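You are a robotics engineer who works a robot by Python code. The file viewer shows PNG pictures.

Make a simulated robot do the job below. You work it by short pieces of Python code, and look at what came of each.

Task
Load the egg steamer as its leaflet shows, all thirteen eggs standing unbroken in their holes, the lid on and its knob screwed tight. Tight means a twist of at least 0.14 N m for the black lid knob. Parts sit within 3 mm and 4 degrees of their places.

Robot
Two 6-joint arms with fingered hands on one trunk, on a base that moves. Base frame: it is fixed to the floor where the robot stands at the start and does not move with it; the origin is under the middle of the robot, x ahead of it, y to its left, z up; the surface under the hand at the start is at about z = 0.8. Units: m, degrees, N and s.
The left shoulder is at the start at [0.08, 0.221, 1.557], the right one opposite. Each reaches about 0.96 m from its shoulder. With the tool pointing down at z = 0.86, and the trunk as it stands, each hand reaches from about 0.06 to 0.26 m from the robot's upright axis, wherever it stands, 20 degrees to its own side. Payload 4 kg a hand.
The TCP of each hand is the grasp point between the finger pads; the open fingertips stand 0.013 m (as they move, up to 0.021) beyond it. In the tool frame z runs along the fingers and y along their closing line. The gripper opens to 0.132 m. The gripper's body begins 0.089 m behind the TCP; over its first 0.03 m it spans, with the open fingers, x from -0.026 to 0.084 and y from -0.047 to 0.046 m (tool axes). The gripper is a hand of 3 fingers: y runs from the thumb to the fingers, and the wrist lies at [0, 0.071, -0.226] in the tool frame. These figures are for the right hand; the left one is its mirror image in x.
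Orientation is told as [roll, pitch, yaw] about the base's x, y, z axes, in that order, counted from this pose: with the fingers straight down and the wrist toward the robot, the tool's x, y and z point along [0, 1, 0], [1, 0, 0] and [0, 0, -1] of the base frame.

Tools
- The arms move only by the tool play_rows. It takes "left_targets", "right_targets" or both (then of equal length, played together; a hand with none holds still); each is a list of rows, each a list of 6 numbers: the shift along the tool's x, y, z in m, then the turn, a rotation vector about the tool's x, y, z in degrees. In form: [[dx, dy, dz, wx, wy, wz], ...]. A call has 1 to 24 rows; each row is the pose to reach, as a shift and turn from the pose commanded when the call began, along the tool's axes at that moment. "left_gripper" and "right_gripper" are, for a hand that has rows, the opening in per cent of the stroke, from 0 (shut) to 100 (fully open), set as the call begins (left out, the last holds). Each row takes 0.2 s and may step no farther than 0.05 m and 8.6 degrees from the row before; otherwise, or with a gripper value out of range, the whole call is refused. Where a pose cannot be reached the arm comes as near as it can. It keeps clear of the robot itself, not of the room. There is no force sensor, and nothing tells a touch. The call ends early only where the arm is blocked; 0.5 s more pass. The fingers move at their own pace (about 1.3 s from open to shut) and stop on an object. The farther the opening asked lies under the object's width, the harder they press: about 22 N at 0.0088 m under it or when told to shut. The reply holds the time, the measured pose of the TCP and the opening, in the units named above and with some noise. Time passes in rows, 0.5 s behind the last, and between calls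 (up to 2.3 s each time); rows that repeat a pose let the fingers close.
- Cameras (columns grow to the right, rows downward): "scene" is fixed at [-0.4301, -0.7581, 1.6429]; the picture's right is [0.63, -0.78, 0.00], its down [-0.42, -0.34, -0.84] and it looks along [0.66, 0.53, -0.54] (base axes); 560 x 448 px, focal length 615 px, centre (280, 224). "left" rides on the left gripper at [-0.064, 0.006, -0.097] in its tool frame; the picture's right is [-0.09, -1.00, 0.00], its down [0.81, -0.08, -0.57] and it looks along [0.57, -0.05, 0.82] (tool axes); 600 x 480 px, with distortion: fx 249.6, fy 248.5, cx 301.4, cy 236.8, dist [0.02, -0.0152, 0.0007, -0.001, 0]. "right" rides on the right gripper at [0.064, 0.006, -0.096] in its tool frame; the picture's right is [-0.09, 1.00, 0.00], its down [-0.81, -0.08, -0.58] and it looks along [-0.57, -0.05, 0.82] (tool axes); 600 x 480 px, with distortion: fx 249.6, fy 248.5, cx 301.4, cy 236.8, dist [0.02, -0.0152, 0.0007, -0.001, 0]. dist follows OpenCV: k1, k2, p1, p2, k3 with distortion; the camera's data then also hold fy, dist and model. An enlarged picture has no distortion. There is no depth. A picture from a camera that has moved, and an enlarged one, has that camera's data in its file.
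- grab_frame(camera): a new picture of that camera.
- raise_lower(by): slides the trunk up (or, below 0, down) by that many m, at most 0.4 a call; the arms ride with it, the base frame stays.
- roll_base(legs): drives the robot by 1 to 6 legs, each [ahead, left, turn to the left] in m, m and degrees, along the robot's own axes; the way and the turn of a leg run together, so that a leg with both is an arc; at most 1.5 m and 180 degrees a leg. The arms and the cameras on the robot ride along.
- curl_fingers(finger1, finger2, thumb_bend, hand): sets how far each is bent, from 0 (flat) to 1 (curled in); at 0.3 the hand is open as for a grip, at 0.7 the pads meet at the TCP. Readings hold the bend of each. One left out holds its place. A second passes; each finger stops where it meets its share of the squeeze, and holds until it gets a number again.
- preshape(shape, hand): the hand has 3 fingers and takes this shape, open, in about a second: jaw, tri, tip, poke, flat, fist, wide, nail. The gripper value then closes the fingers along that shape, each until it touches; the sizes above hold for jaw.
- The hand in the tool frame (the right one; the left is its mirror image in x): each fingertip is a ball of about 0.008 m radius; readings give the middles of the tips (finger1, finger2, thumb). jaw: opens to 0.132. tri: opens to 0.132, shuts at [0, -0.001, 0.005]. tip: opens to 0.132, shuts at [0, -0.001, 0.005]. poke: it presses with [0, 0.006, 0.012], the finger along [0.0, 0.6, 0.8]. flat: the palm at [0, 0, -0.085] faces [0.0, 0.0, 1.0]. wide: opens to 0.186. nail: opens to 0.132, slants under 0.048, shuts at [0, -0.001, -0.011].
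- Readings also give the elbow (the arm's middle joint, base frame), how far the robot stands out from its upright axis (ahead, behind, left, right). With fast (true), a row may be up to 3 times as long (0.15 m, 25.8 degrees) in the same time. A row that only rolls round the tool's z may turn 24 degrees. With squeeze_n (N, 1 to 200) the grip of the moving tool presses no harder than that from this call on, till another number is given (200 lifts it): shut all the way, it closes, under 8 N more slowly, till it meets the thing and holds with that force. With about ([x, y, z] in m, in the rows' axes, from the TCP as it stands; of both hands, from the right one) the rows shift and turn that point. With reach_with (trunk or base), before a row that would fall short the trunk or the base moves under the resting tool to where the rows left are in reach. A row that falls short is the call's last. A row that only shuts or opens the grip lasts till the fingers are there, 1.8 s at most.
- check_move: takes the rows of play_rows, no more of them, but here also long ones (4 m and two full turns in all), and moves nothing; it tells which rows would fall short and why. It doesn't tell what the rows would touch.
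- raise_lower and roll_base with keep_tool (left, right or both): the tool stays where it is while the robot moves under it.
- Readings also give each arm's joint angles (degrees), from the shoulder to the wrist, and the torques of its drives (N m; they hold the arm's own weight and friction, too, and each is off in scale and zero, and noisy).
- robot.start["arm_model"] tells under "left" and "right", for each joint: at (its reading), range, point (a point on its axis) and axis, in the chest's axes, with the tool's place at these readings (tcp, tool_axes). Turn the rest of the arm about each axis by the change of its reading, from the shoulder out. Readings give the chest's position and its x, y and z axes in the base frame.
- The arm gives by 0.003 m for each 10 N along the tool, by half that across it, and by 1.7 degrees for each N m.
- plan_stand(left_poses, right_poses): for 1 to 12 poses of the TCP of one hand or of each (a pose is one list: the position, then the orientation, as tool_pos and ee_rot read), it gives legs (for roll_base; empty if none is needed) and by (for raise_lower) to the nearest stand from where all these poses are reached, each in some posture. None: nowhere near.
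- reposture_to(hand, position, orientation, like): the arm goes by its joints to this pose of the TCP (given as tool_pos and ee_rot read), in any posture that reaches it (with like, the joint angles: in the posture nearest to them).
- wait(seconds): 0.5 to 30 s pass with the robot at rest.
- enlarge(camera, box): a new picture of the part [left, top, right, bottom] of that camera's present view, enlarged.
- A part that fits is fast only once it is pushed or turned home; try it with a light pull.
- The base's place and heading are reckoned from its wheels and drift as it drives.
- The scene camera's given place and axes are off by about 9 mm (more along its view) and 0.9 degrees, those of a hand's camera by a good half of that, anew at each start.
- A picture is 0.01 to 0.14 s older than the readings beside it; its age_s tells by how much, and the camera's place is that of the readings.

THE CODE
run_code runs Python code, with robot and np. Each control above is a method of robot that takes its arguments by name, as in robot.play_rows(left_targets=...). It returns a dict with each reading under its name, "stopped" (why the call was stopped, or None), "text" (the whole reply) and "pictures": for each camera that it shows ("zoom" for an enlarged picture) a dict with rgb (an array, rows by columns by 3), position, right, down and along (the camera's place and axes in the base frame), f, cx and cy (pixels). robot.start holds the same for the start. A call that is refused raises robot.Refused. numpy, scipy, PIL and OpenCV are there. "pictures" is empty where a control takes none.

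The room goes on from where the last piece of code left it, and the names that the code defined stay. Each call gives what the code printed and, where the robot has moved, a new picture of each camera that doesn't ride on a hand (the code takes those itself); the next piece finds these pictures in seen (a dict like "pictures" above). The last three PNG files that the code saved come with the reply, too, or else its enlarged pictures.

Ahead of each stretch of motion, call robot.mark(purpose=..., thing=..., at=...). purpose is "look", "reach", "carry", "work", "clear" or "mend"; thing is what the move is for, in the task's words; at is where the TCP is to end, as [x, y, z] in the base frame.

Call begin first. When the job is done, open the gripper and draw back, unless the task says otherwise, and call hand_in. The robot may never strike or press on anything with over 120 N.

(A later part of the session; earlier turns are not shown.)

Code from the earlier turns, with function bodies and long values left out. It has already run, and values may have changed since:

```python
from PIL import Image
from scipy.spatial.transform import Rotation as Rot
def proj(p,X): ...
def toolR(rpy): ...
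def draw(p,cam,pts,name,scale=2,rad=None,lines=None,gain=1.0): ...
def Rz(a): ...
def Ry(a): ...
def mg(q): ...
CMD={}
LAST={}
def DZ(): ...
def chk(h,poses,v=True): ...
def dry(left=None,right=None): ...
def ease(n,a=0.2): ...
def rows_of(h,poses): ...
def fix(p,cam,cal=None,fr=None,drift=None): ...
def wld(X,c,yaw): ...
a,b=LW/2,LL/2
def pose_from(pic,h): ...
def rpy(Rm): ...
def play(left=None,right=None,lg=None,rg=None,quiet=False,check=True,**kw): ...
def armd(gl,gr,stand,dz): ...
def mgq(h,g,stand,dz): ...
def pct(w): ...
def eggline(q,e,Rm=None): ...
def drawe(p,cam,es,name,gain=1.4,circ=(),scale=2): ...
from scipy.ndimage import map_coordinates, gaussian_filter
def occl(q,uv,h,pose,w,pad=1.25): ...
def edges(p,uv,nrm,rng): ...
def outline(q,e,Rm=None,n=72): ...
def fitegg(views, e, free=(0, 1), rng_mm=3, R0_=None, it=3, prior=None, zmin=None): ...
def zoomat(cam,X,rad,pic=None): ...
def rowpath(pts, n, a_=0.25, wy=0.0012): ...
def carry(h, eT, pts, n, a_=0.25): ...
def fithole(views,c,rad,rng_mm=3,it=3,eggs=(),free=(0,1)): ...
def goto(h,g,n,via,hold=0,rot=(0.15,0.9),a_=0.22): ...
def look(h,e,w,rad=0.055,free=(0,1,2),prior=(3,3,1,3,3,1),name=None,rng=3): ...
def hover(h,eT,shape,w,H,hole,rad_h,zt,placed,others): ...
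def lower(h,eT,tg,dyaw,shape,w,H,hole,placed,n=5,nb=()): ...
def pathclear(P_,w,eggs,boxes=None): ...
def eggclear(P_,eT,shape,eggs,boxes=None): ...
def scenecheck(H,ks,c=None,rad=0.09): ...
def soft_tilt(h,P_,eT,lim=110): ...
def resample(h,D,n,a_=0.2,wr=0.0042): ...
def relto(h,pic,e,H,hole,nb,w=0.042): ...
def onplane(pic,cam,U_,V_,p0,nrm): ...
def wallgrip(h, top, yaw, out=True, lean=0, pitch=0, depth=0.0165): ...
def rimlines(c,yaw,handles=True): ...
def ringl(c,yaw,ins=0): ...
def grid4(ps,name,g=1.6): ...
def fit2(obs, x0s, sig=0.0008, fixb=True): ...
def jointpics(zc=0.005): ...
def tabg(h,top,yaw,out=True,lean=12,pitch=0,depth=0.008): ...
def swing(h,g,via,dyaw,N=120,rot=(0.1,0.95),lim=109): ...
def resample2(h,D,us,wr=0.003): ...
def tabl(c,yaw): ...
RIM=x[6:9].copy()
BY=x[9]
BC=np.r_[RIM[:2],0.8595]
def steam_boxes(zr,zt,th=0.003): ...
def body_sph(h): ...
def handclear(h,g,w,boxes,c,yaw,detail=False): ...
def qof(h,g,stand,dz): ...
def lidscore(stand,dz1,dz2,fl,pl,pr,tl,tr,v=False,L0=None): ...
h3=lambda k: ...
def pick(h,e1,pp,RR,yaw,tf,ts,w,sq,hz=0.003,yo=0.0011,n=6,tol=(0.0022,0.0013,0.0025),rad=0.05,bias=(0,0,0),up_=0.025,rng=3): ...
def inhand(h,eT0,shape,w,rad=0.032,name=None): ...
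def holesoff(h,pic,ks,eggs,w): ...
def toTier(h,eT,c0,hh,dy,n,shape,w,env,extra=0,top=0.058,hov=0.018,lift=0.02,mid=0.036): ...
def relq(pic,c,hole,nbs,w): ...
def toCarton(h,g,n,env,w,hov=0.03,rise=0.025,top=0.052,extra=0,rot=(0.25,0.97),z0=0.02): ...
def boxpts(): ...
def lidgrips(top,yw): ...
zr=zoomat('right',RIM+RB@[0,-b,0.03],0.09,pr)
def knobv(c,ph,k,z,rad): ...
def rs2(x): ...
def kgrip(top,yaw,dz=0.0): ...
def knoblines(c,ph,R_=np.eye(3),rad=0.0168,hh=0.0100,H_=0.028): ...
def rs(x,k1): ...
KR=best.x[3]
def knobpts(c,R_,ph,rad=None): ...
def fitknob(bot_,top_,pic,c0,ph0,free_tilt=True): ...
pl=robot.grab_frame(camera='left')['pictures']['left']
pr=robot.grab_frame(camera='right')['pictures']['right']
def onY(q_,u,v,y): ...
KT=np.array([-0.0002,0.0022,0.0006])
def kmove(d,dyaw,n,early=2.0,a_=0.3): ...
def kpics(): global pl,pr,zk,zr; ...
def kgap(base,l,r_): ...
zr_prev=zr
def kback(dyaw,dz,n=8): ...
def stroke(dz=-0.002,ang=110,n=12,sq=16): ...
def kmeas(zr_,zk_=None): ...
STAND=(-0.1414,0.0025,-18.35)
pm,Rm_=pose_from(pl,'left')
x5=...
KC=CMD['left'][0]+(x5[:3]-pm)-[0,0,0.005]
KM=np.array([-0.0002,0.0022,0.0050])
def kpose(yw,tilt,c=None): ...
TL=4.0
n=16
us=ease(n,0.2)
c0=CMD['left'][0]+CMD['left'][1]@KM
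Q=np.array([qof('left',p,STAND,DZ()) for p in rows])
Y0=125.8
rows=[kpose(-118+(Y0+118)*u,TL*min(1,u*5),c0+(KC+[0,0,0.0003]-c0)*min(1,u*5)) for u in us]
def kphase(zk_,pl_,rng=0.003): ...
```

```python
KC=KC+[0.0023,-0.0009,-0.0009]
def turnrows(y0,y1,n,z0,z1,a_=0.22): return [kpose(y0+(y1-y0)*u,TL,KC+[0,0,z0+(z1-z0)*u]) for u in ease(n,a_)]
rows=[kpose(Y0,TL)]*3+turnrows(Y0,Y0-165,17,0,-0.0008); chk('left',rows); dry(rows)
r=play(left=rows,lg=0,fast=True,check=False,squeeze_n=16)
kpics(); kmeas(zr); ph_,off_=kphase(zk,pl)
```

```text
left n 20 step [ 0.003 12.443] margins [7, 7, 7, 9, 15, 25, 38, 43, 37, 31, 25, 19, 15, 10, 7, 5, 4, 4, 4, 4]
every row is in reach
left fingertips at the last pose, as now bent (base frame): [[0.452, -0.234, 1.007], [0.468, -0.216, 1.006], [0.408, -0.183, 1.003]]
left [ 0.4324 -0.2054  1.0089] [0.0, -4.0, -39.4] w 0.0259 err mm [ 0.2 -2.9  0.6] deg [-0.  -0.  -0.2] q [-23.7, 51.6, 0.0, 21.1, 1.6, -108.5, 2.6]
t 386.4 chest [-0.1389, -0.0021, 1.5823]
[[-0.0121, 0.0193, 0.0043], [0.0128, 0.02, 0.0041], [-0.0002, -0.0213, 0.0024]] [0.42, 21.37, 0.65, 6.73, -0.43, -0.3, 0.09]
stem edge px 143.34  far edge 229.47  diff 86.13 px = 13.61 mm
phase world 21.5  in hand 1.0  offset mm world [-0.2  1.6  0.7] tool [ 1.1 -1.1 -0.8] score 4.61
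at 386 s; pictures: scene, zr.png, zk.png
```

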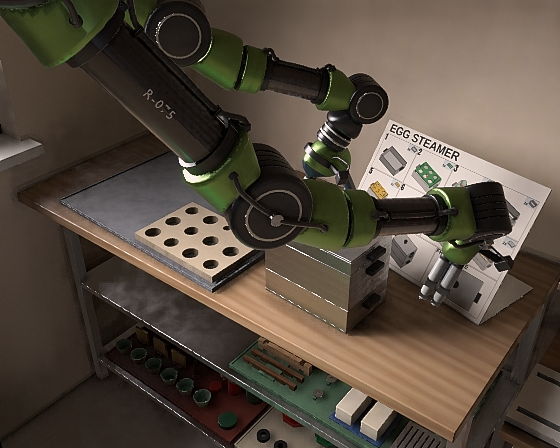

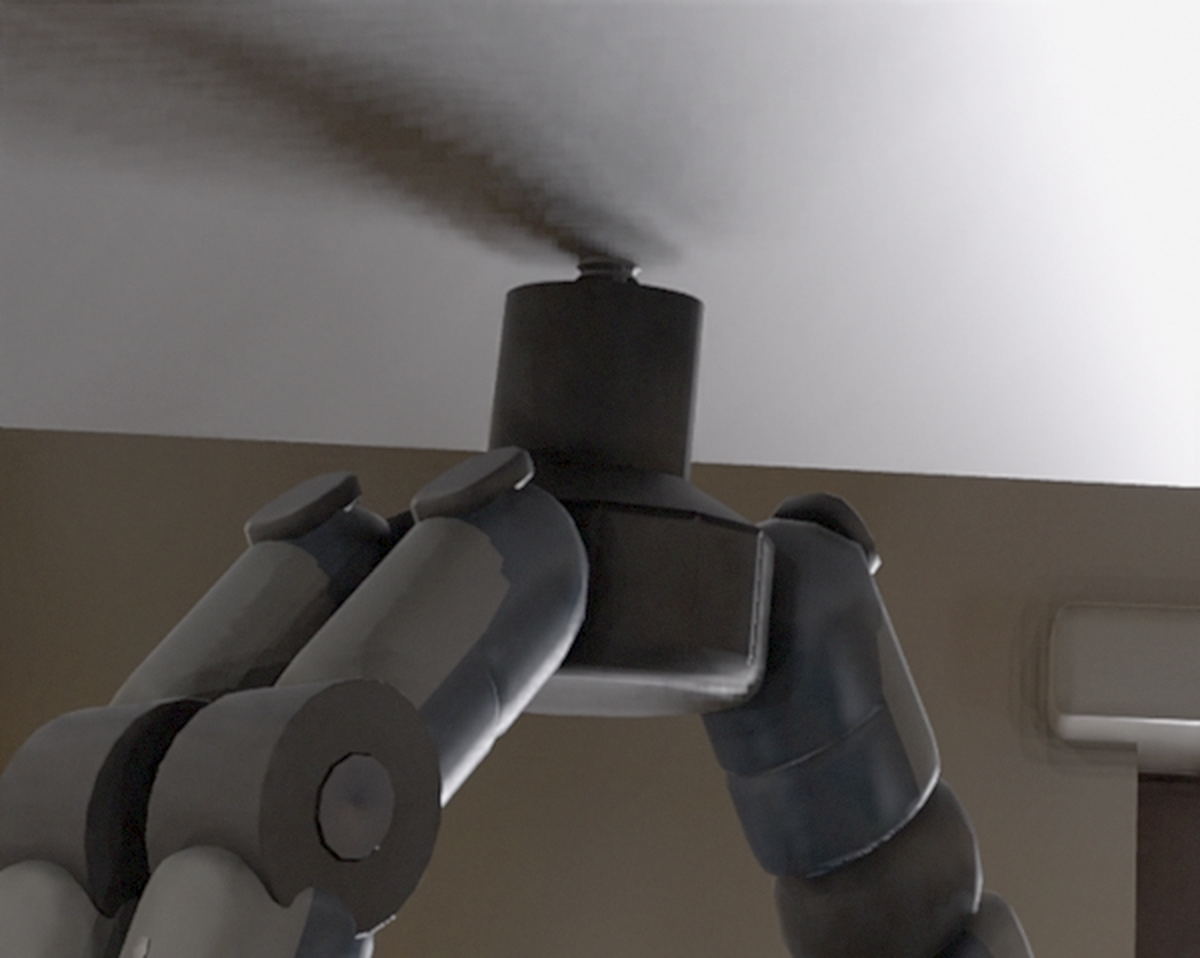

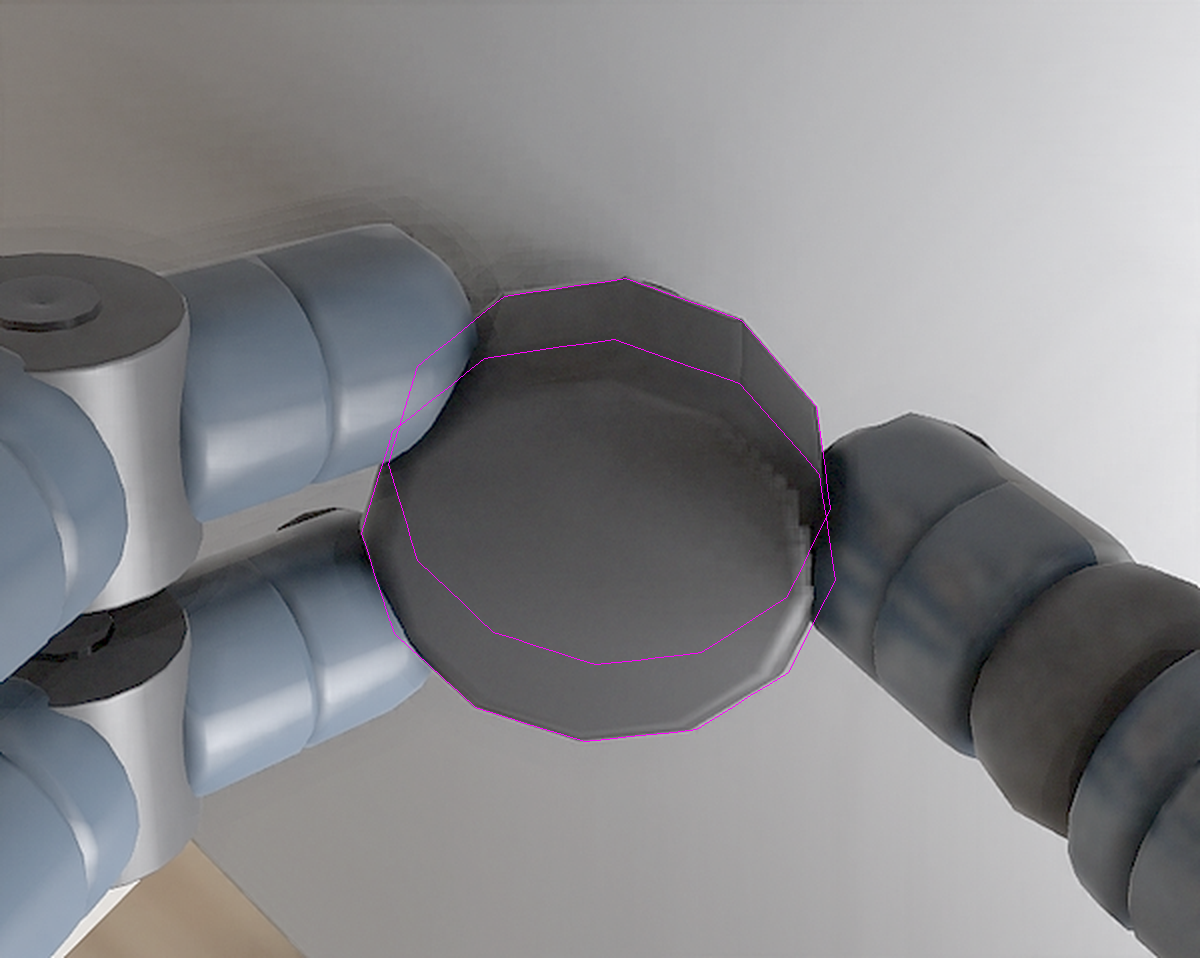

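```python
def crop(z_,u,v,w=60,h=40,s=8):
    A_=np.asarray(z_['rgb'])[int(v-h/2):int(v+h/2),int(u-w/2):int(u+w/2)].astype(float); return np.asarray(Image.fromarray((255*(A_/255)**(1/1.8)).astype(np.uint8)).resize((w*s,h*s),Image.BICUBIC))
Image.fromarray(np.concatenate([crop(zr_prev,318,138),crop(zr,304,138)],1)).save('cmp.png')
zw=zoomat('right',RIM+[0,-0.08,-0.02],0.12,pr); draw(zw,'right',[],'zw.png',gain=1.7)
zs=zoomat('scene',RIM-[0,0,0.03],0.13); draw(zs,'scene',[],'zs.png',gain=1.5,lines=[ringl(RIM,BY),ringl(BC,BY)])
```

```text
at 386 s; pictures: cmp.png, zw.png, zs.png
```

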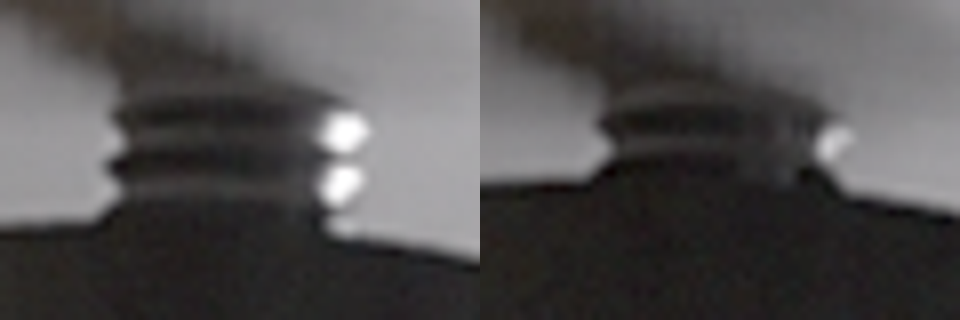

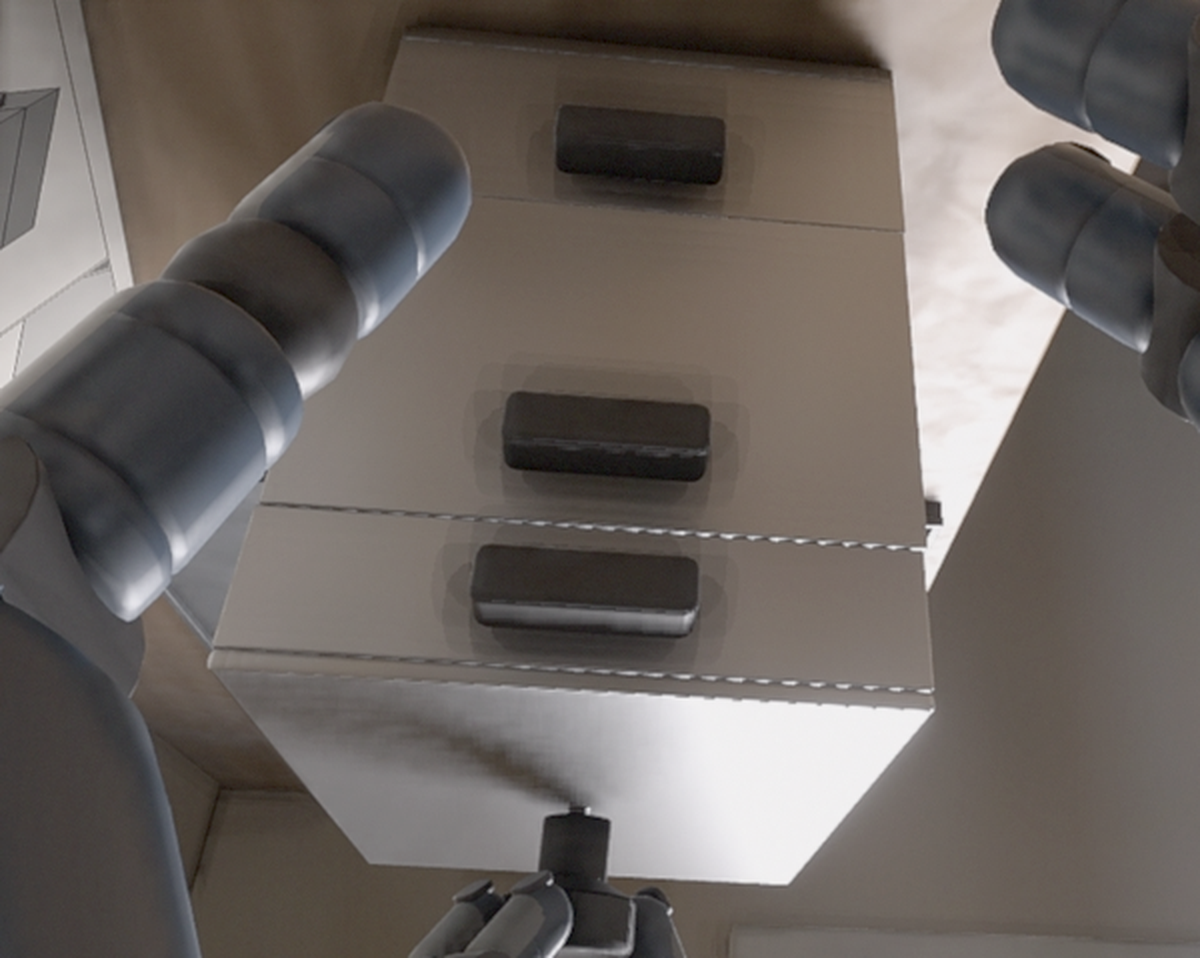

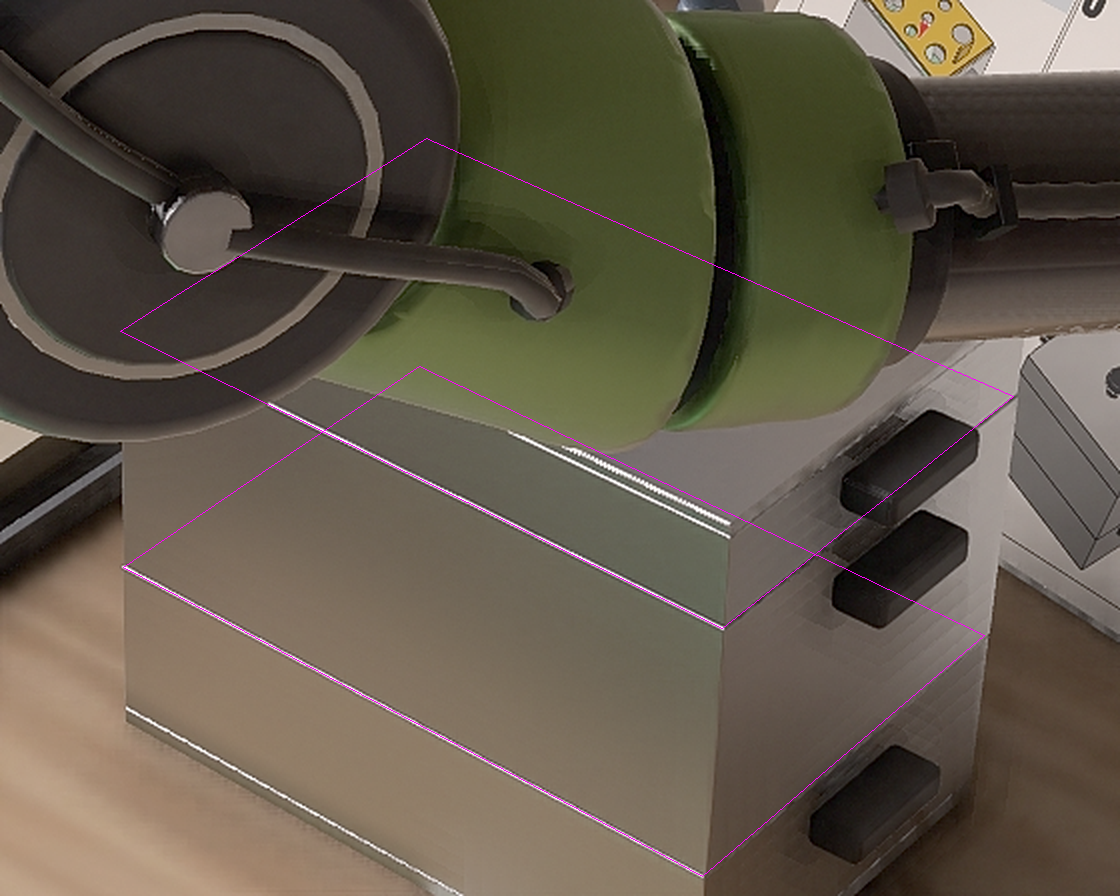

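```python
Y1=-212.0
rows=turnrows(Y0-165,Y1,16,-0.0008,-0.0022); chk('left',rows); dry(rows)
r=play(left=rows,fast=True,check=False)
kpics(); kmeas(zr); ph_,off_=kphase(zk,pl)
```

```text
left n 16 step [ 0.001 13.846] margins [4, 4, 4, 5, 7, 11, 16, 21, 28, 35, 41, 42, 27, 15, 8, 5]
every row is in reach
left fingertips at the last pose, as now bent (base frame): [[0.428, -0.187, 1.004], [0.414, -0.206, 1.004], [0.455, -0.218, 1.003]]
left [ 0.4372 -0.2069  1.0084] [-0.2, -3.9, 148.2] w 0.0266 err mm [ 1.1 -1.1  1.5] deg [ 0.1 -0.2  0.2] q [-24.9, 23.7, 0.0, 70.1, -8.1, -58.4, -166.6]
t 390.1 chest [-0.1401, -0.001, 1.5846]
[[-0.0121, 0.0193, 0.0043], [0.012, 0.021, 0.0052], [-0.0003, -0.0203, 0.0031]] [-0.87, 17.62, 0.76, 8.35, 0.21, 0.78, -0.15]
stem edge px 137.32  far edge 227.22  diff 89.90 px = 14.20 mm
phase world 28.8  in hand 0.7  offset mm world [ 0.  -1.   1.1] tool [ 0.9 -0.5 -1.1] score 3.81
at 390 s; pictures: scene, zr.png, zk.png
```

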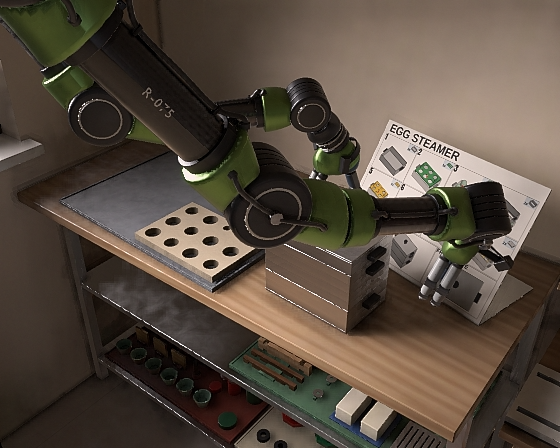

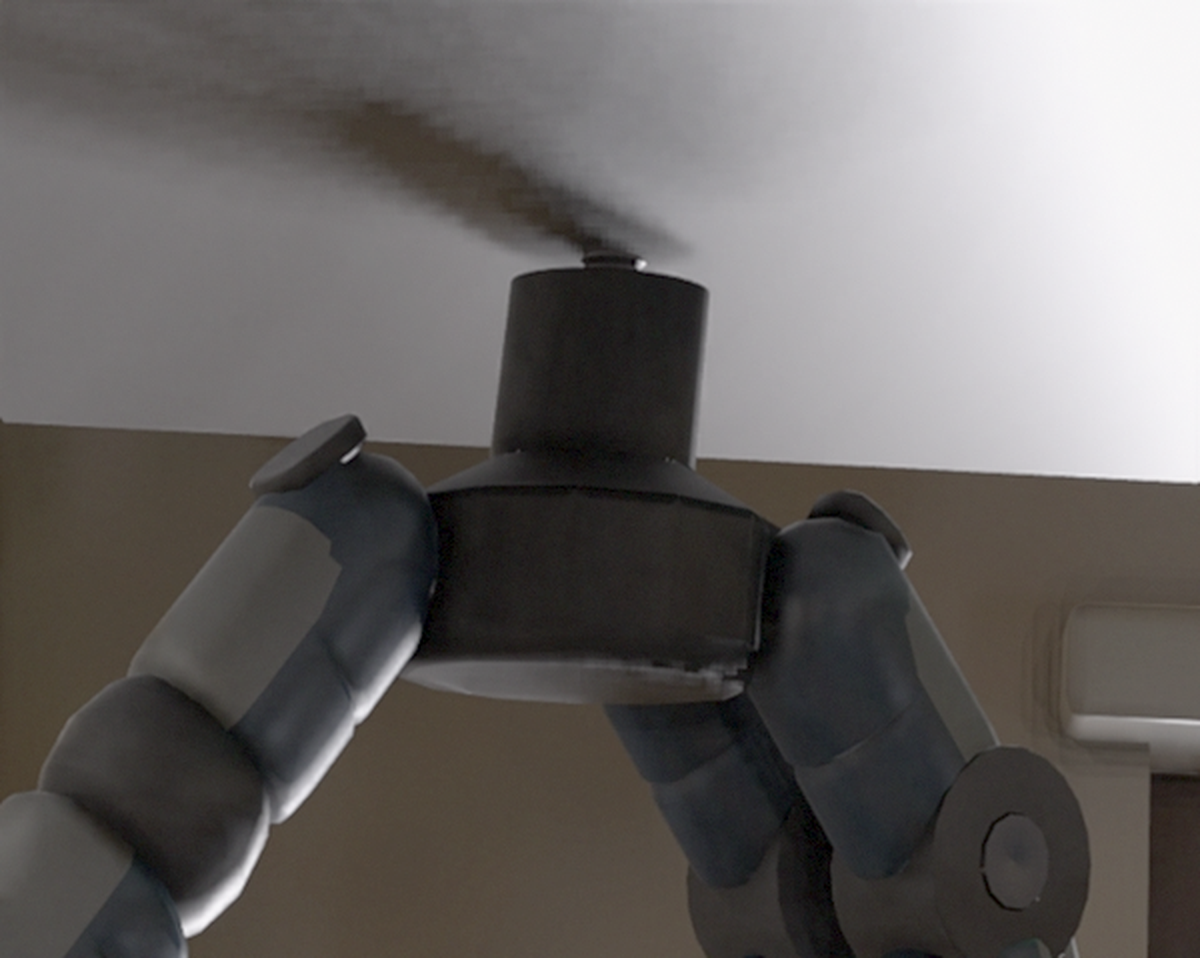

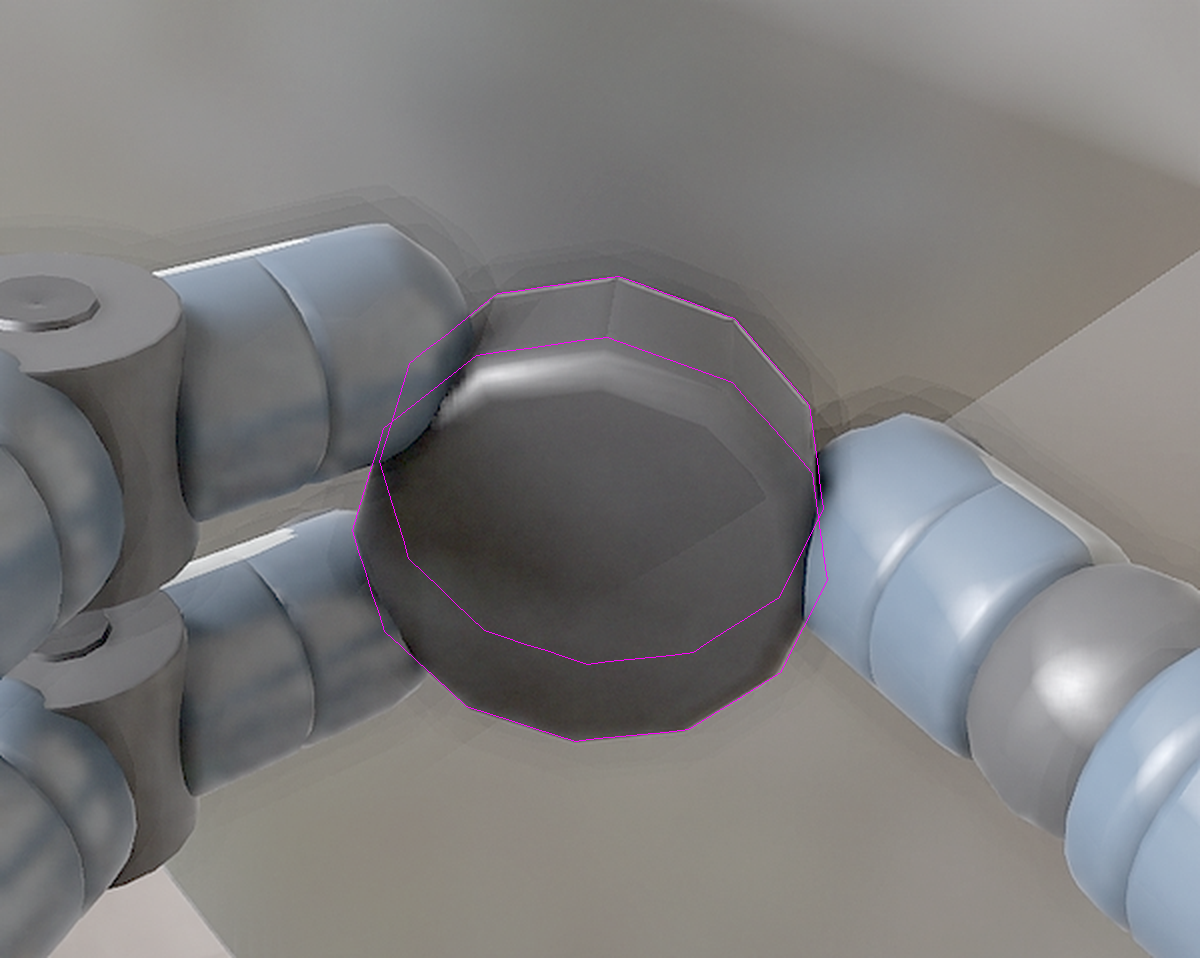

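```python
def windback(dzk,tl_new,y_from,y_to,n=20,w=0.049):
    global KC,TL
    c0=CMD['left'][0]+CMD['left'][1]@KM; tl0=TL; KC=KC+[0,0,dzk]; TL=tl_new
    rows=[CMD['left']]+[kpose(y_from+(y_to-y_from)*u,tl0+(TL-tl0)*min(1,4*u),c0+(KC-c0)*min(1,4*u)) for u in ease(n,0.18)]
    chk('left',rows); c=robot.check_move(left_targets=rows_of('left',rows))['text']; assert 'every row is in reach' in c,c
    return play(left=rows,lg=pct(w),fast=True,check=False)
Y0=127.0
r=windback(-0.0009,5.0,Y1,Y0)
kpics(); kmeas(zr); ph_,off_=kphase(zk,pl)
```

```text
left n 21 step [ 0.001 20.672] margins [5, 9, 20, 36, 41, 31, 22, 13, 8, 4, 4, 4, 7, 13, 21, 31, 41, 36, 19, 9, 5]
Traceback (most recent call last):
  File "code216", line 8, in <module>
    r=windback(-0.0009,5.0,Y1,Y0)
  File "code216", line 5, in windback
    chk('left',rows); c=robot.check_move(left_targets=rows_of('left',rows))['text']; assert 'every row is in reach' in c,c
                                                                                            ^^^^^^^^^^^^^^^^^^^^^^^^^^^^
AssertionError: left hand would fall short: row 16, 17, 18, 19, 20, 21 (row 16: joint 6 at its end (1 is at the shoulder); short by 0.001 m and 82.0 degrees; another posture of the arm reaches the last pose; with reach_with the robot looks for a place from which the rows are in reach)
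left fingertips at the last pose, as now bent (base frame): [[0.435, -0.185, 1.006], [0.415, -0.198, 1.006], [0.449, -0.223, 1.004]]
at 390 s; pictures: scene
```

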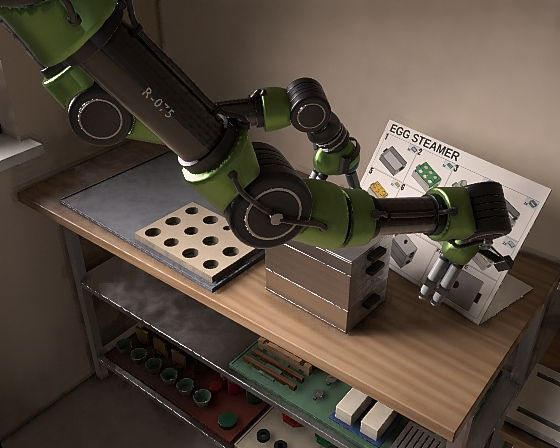

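```python
def rows_of(h,poses):
    p0,Rc=CMD[h]; out=[]; prev=np.zeros(3)
    for p,Rm in poses:
        v=np.degrees(Rot.from_matrix(Rc.T@Rm).as_rotvec()); n=np.linalg.norm(v)
        if n>5:
            v2=v*(n-360)/n
            if np.linalg.norm(v2-prev)<np.linalg.norm(v-prev): v=v2
        prev=v; out.append([float(x) for x in np.r_[Rc.T@(p-p0),v]])
    return out
c0=CMD['left'][0]+CMD['left'][1]@KM
rows=[CMD['left']]+[kpose(Y1+(Y0-Y1)*u,4+(TL-4)*min(1,4*u),c0+(KC-c0)*min(1,4*u)) for u in ease(20,0.18)]
print(np.round(np.array(rows_of('left',rows))[:,3:],1)); dry(rows)
```

```text
[[   0.     0.     0. ]
 [  -0.     0.2   -2.9]
 [  -0.1    0.8  -11.5]
 [  -0.3    1.9  -25.8]
 [  -0.5    3.4  -45.3]
 [  -0.7    5.1  -66. ]
 [  -0.8    6.8  -86.6]
 [  -0.7    8.4 -107.2]
 [  -0.5   10.1 -127.8]
 [  -0.4   11.7 -148.4]
 [  -0.1   13.3 -169. ]
 [   0.1   14.9 -189.6]
 [   0.5   16.5 -210.2]
 [   1.    18.2 -230.8]
 [   1.6   19.8 -251.4]
 [   2.5   21.4 -272. ]
 [   3.9   23.  -292.6]
 [   6.3   24.6 -312.1]
 [   9.8   25.7 -326.3]
 [  13.9   26.3 -334.8]
 [  15.9   26.6 -337.6]]
every row is in reach
left fingertips at the last pose, as now bent (base frame): [[0.435, -0.185, 1.006], [0.415, -0.198, 1.006], [0.449, -0.223, 1.004]]
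at 390 s; pictures: scene
```

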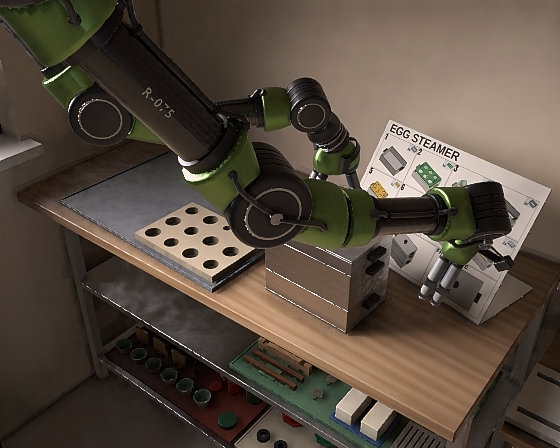

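```python
r=play(left=rows,lg=pct(0.049),fast=True,check=False)
kpics(); kmeas(zr); ph_,off_=kphase(zk,pl)
```

```text
left [ 0.4359 -0.2076  1.009 ] [0.0, -5.1, 126.9] w 0.0479 err mm [ 0.4 -1.1  0.9] deg [ 0.1  0.1 -0.1] q [-22.9, 24.4, 0.0, 69.3, 7.7, -59.4, 166.4]
t 395.7 chest [-0.139, -0.0006, 1.5841]
[[-0.0124, 0.0318, 0.0045], [0.0126, 0.0322, 0.0057], [0.0, -0.033, 0.0046]] [-1.13, 18.3, 0.61, 8.67, 0.28, 0.41, -0.08]
stem edge px 137.24  far edge 227.45  diff 90.21 px = 14.25 mm
phase world 29.4  in hand 22.3  offset mm world [ 0.7 -0.8  0.8] tool [-0.1 -1.  -0.9] score 4.09
at 396 s; pictures: scene, zr.png, zk.png
```

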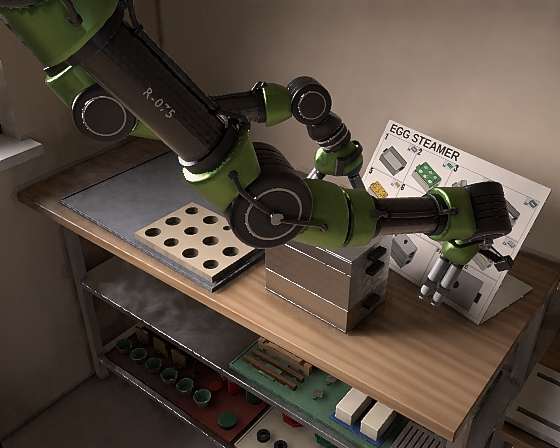

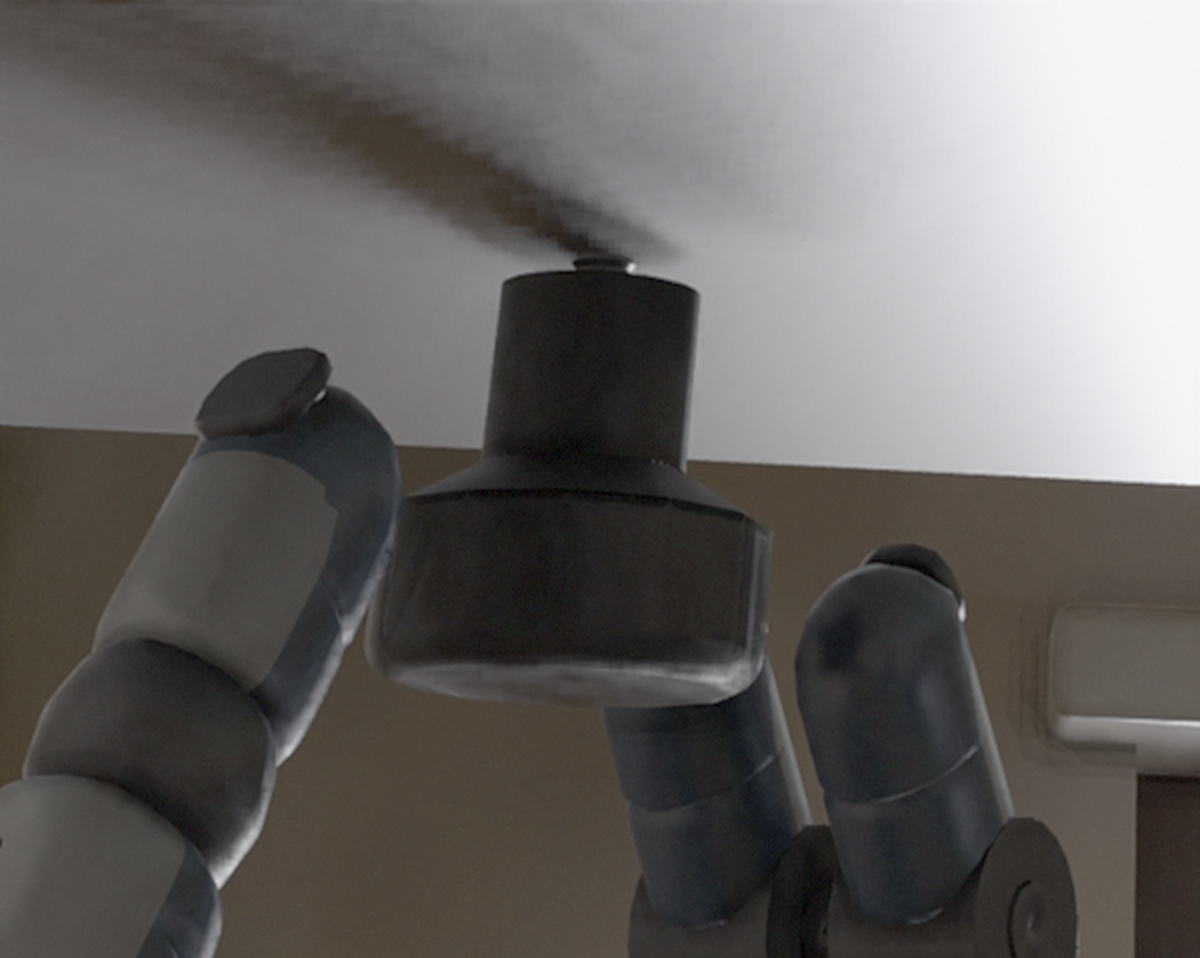

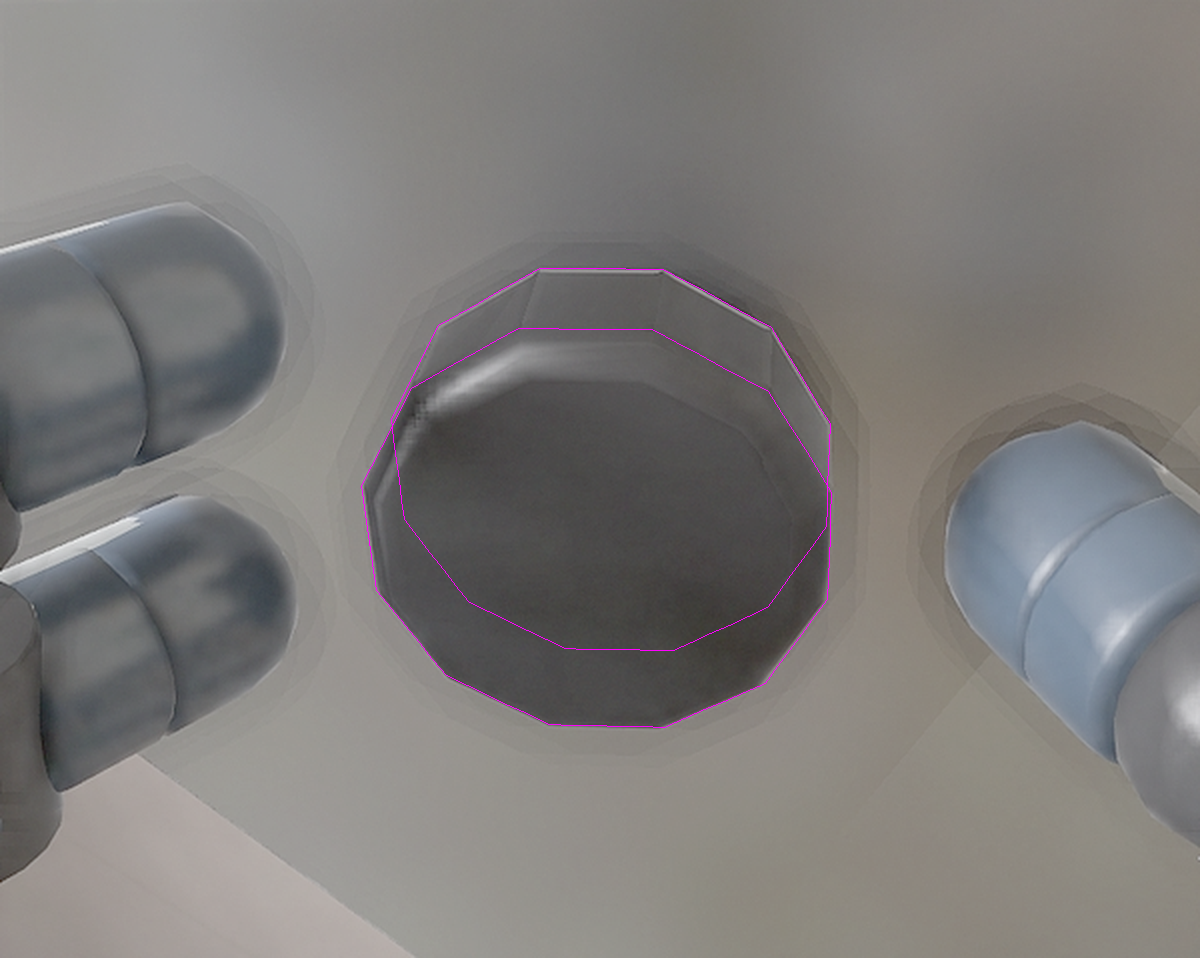

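```python
KM=np.array([-0.0001,0.0015,0.0044]); KC=CMD['left'][0]+CMD['left'][1]@KM; print(KC)
r=play(left=[CMD['left']],lg=0,squeeze_n=16,quiet=True)
rows=turnrows(Y0,Y1,24,0,-0.0016,0.12); chk('left',rows); dry(rows)
r=play(left=rows,fast=True,check=False)
kpics(); kmeas(zr); ph_,off_=kphase(zk,pl)
```

```text
[ 0.4344 -0.2049  1.0039]
left n 24 step [ 0.001 16.051] margins [9, 19, 35, 43, 35, 28, 20, 14, 9, 6, 5, 4, 5, 6, 10, 14, 21, 28, 36, 43, 35, 19, 9, 5]
every row is in reach
left fingertips at the last pose, as now bent (base frame): [[0.427, -0.186, 1.004], [0.414, -0.207, 1.004], [0.455, -0.218, 1.002]]
left [ 0.4389 -0.2085  1.0084] [-0.4, -4.9, 148.2] w 0.0251 err mm [ 3.  -2.5  1.9] deg [ 0.3 -0.3  0.2] q [-24.9, 24.4, 0.0, 69.1, -7.9, -59.1, -166.7]
t 402.8 chest [-0.1395, -0.0008, 1.5841]
[[-0.0123, 0.0195, 0.0054], [0.0123, 0.0198, 0.005], [-0.0004, -0.021, 0.0033]] [0.44, 18.09, 0.67, 9.49, 0.01, 0.9, -0.27]
stem edge px 132.41  far edge 227.72  diff 95.31 px = 15.06 mm
phase world 21.1  in hand 23.0  offset mm world [-0.1  0.1  0.2] tool [ 0.   0.2 -0.2] score 3.60
at 403 s; pictures: scene, zr.png, zk.png
```

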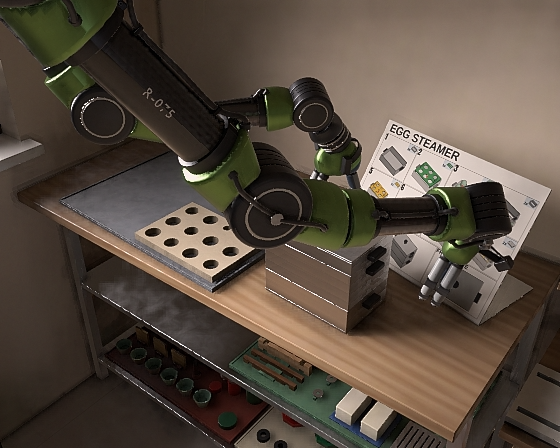

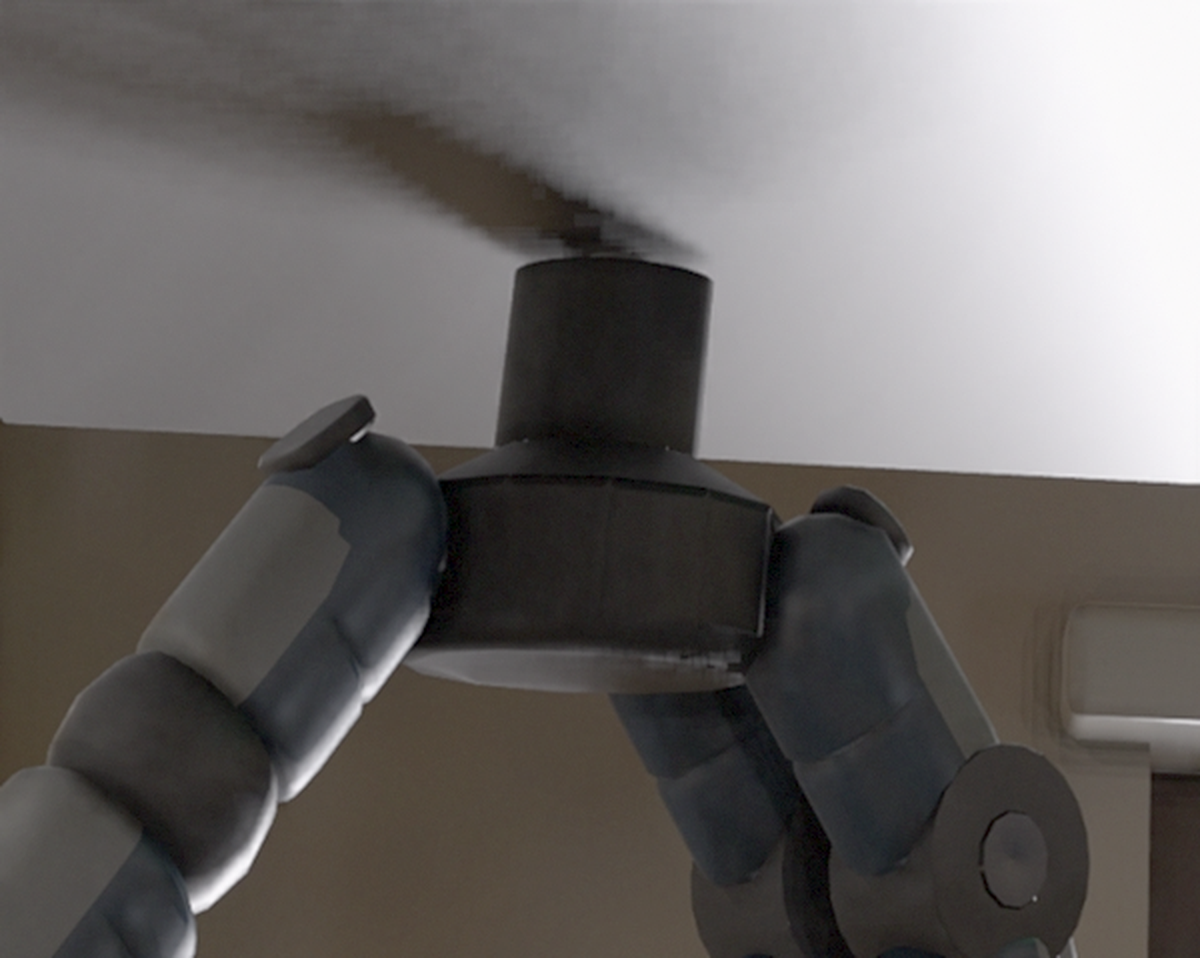

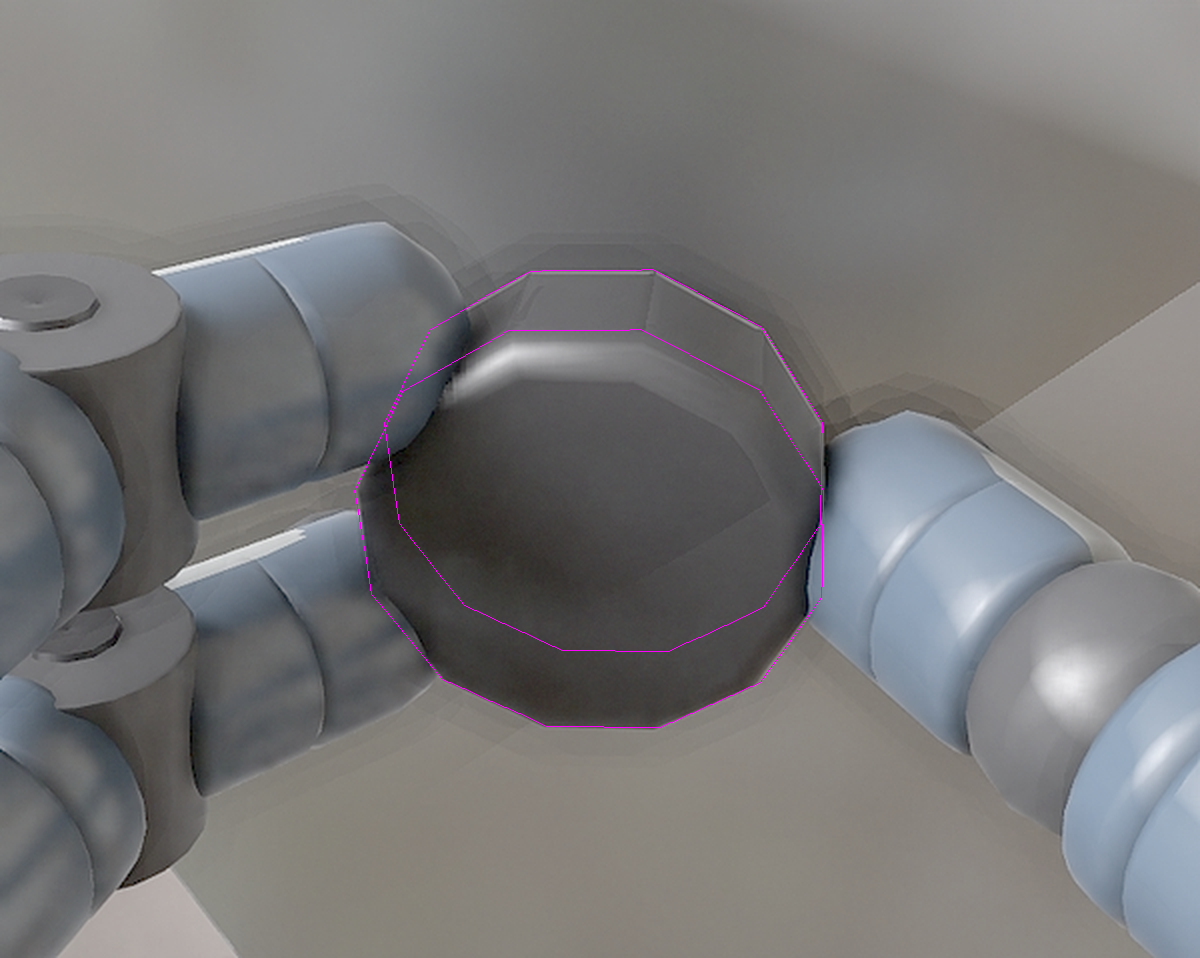

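```python
Y0=126.0
r=windback(-0.0007,5.0,Y1,Y0)
kpics(); kmeas(zr); ph_,off_=kphase(zk,pl)
```

```text
left n 21 step [ 0.001 20.61 ] margins [5, 9, 19, 36, 41, 31, 22, 14, 8, 5, 4, 5, 8, 13, 21, 31, 41, 37, 21, 10, 7]
left [ 0.4357 -0.2067  1.0079] [0.2, -4.9, 126.2] w 0.048 err mm [ 0.3 -0.2  0.5] deg [-0.2  0.1  0.2] q [-22.8, 24.3, 0.0, 69.4, 8.4, -59.4, 165.3]
t 408.3 chest [-0.139, -0.0006, 1.5841]
[[-0.0122, 0.0317, 0.0043], [0.0124, 0.0319, 0.0059], [-0.0001, -0.0336, 0.0041]] [-1.11, 17.31, 0.7, 9.05, 0.29, 0.55, -0.05]
stem edge px 134.67  far edge 227.31  diff 92.64 px = 14.64 mm
phase world 20.3  in hand 14.2  offset mm world [ 0.3 -1.4 -0.4] tool [ 0.5 -1.3  0.3] score 3.60
at 408 s; pictures: scene, zr.png, zk.png
```

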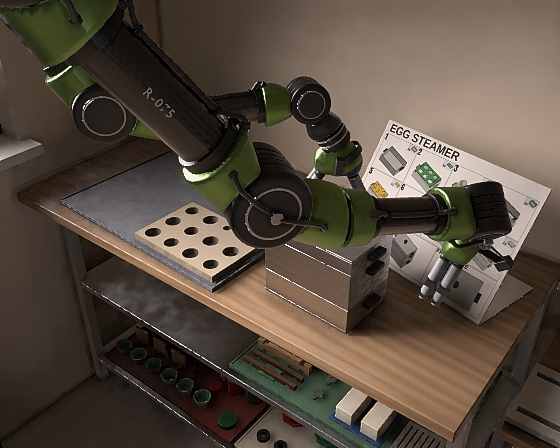

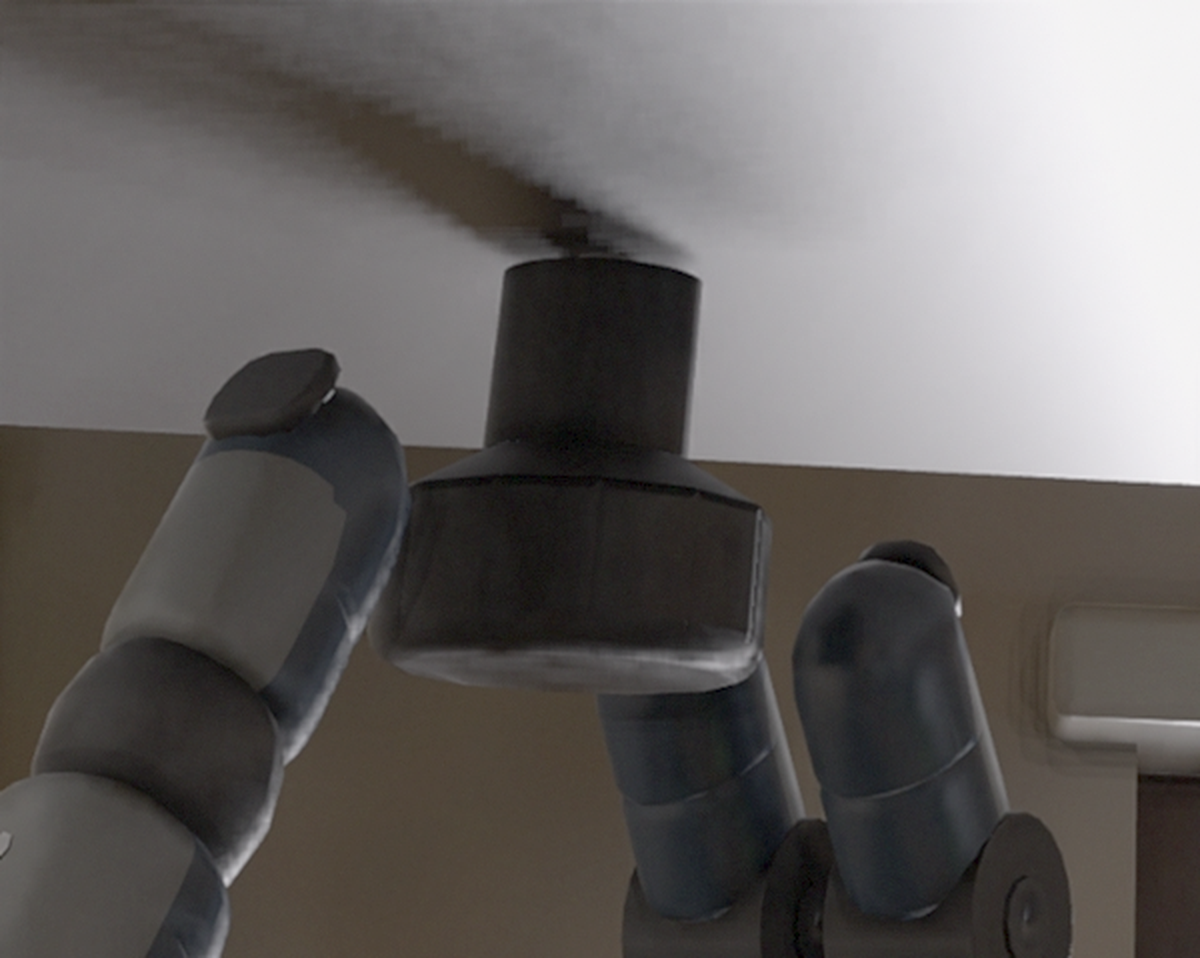

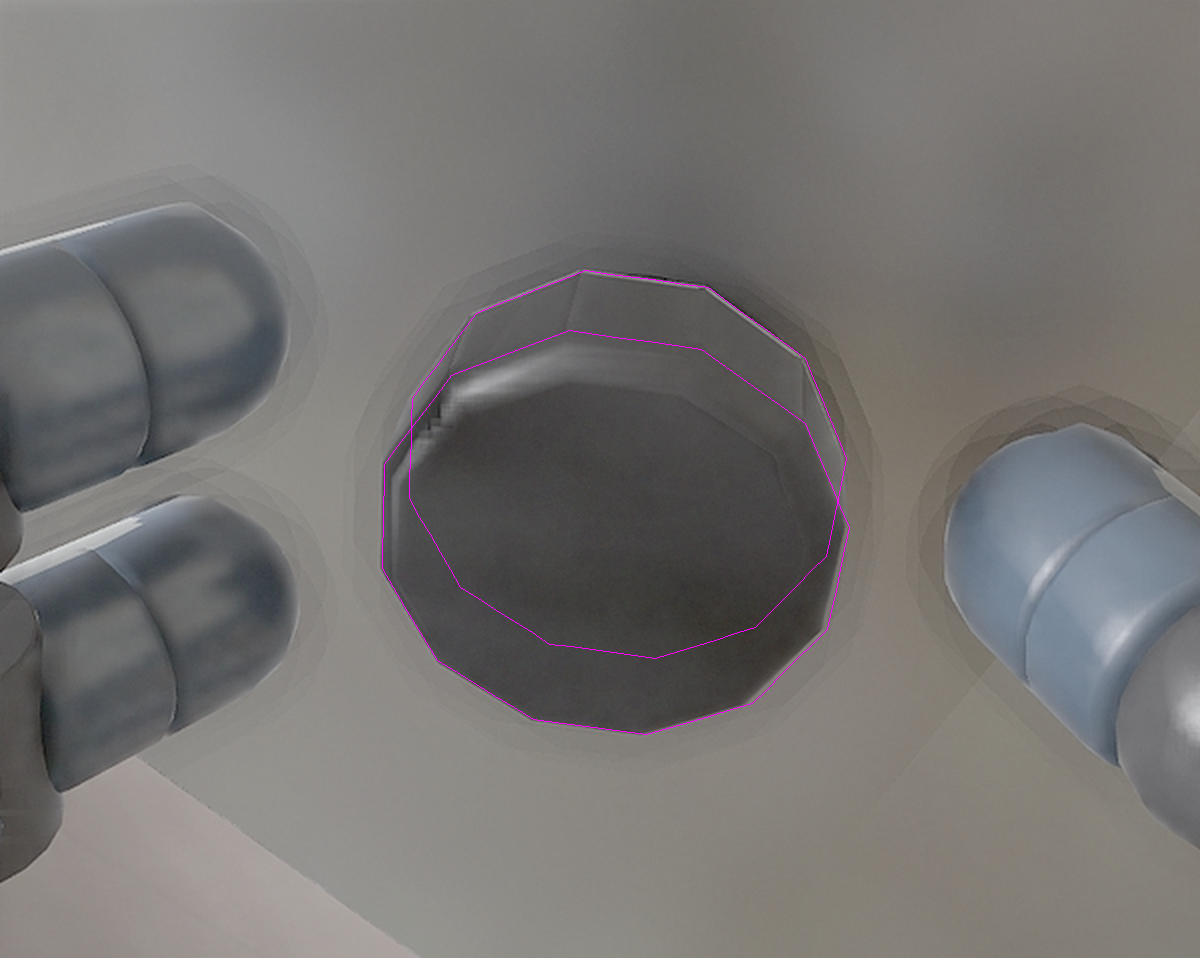

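```python
def steamerpic():
    zs=zoomat('scene',wld([-a,-b,0.045],BC,BY),0.085); draw(zs,'scene',[],'zs.png',gain=1.5,lines=[ringl(RIM,BY)[1:4],ringl(BC,BY)[1:4],ringl(RIM+[0,0,0.032],BY)[1:4]])
    zw=zoomat('right',RIM+[0,-0.1,-0.01],0.09); draw(zw,'right',[],'zw.png',gain=1.7)
steamerpic()
```

```text
at 408 s; pictures: zs.png, zw.png
```

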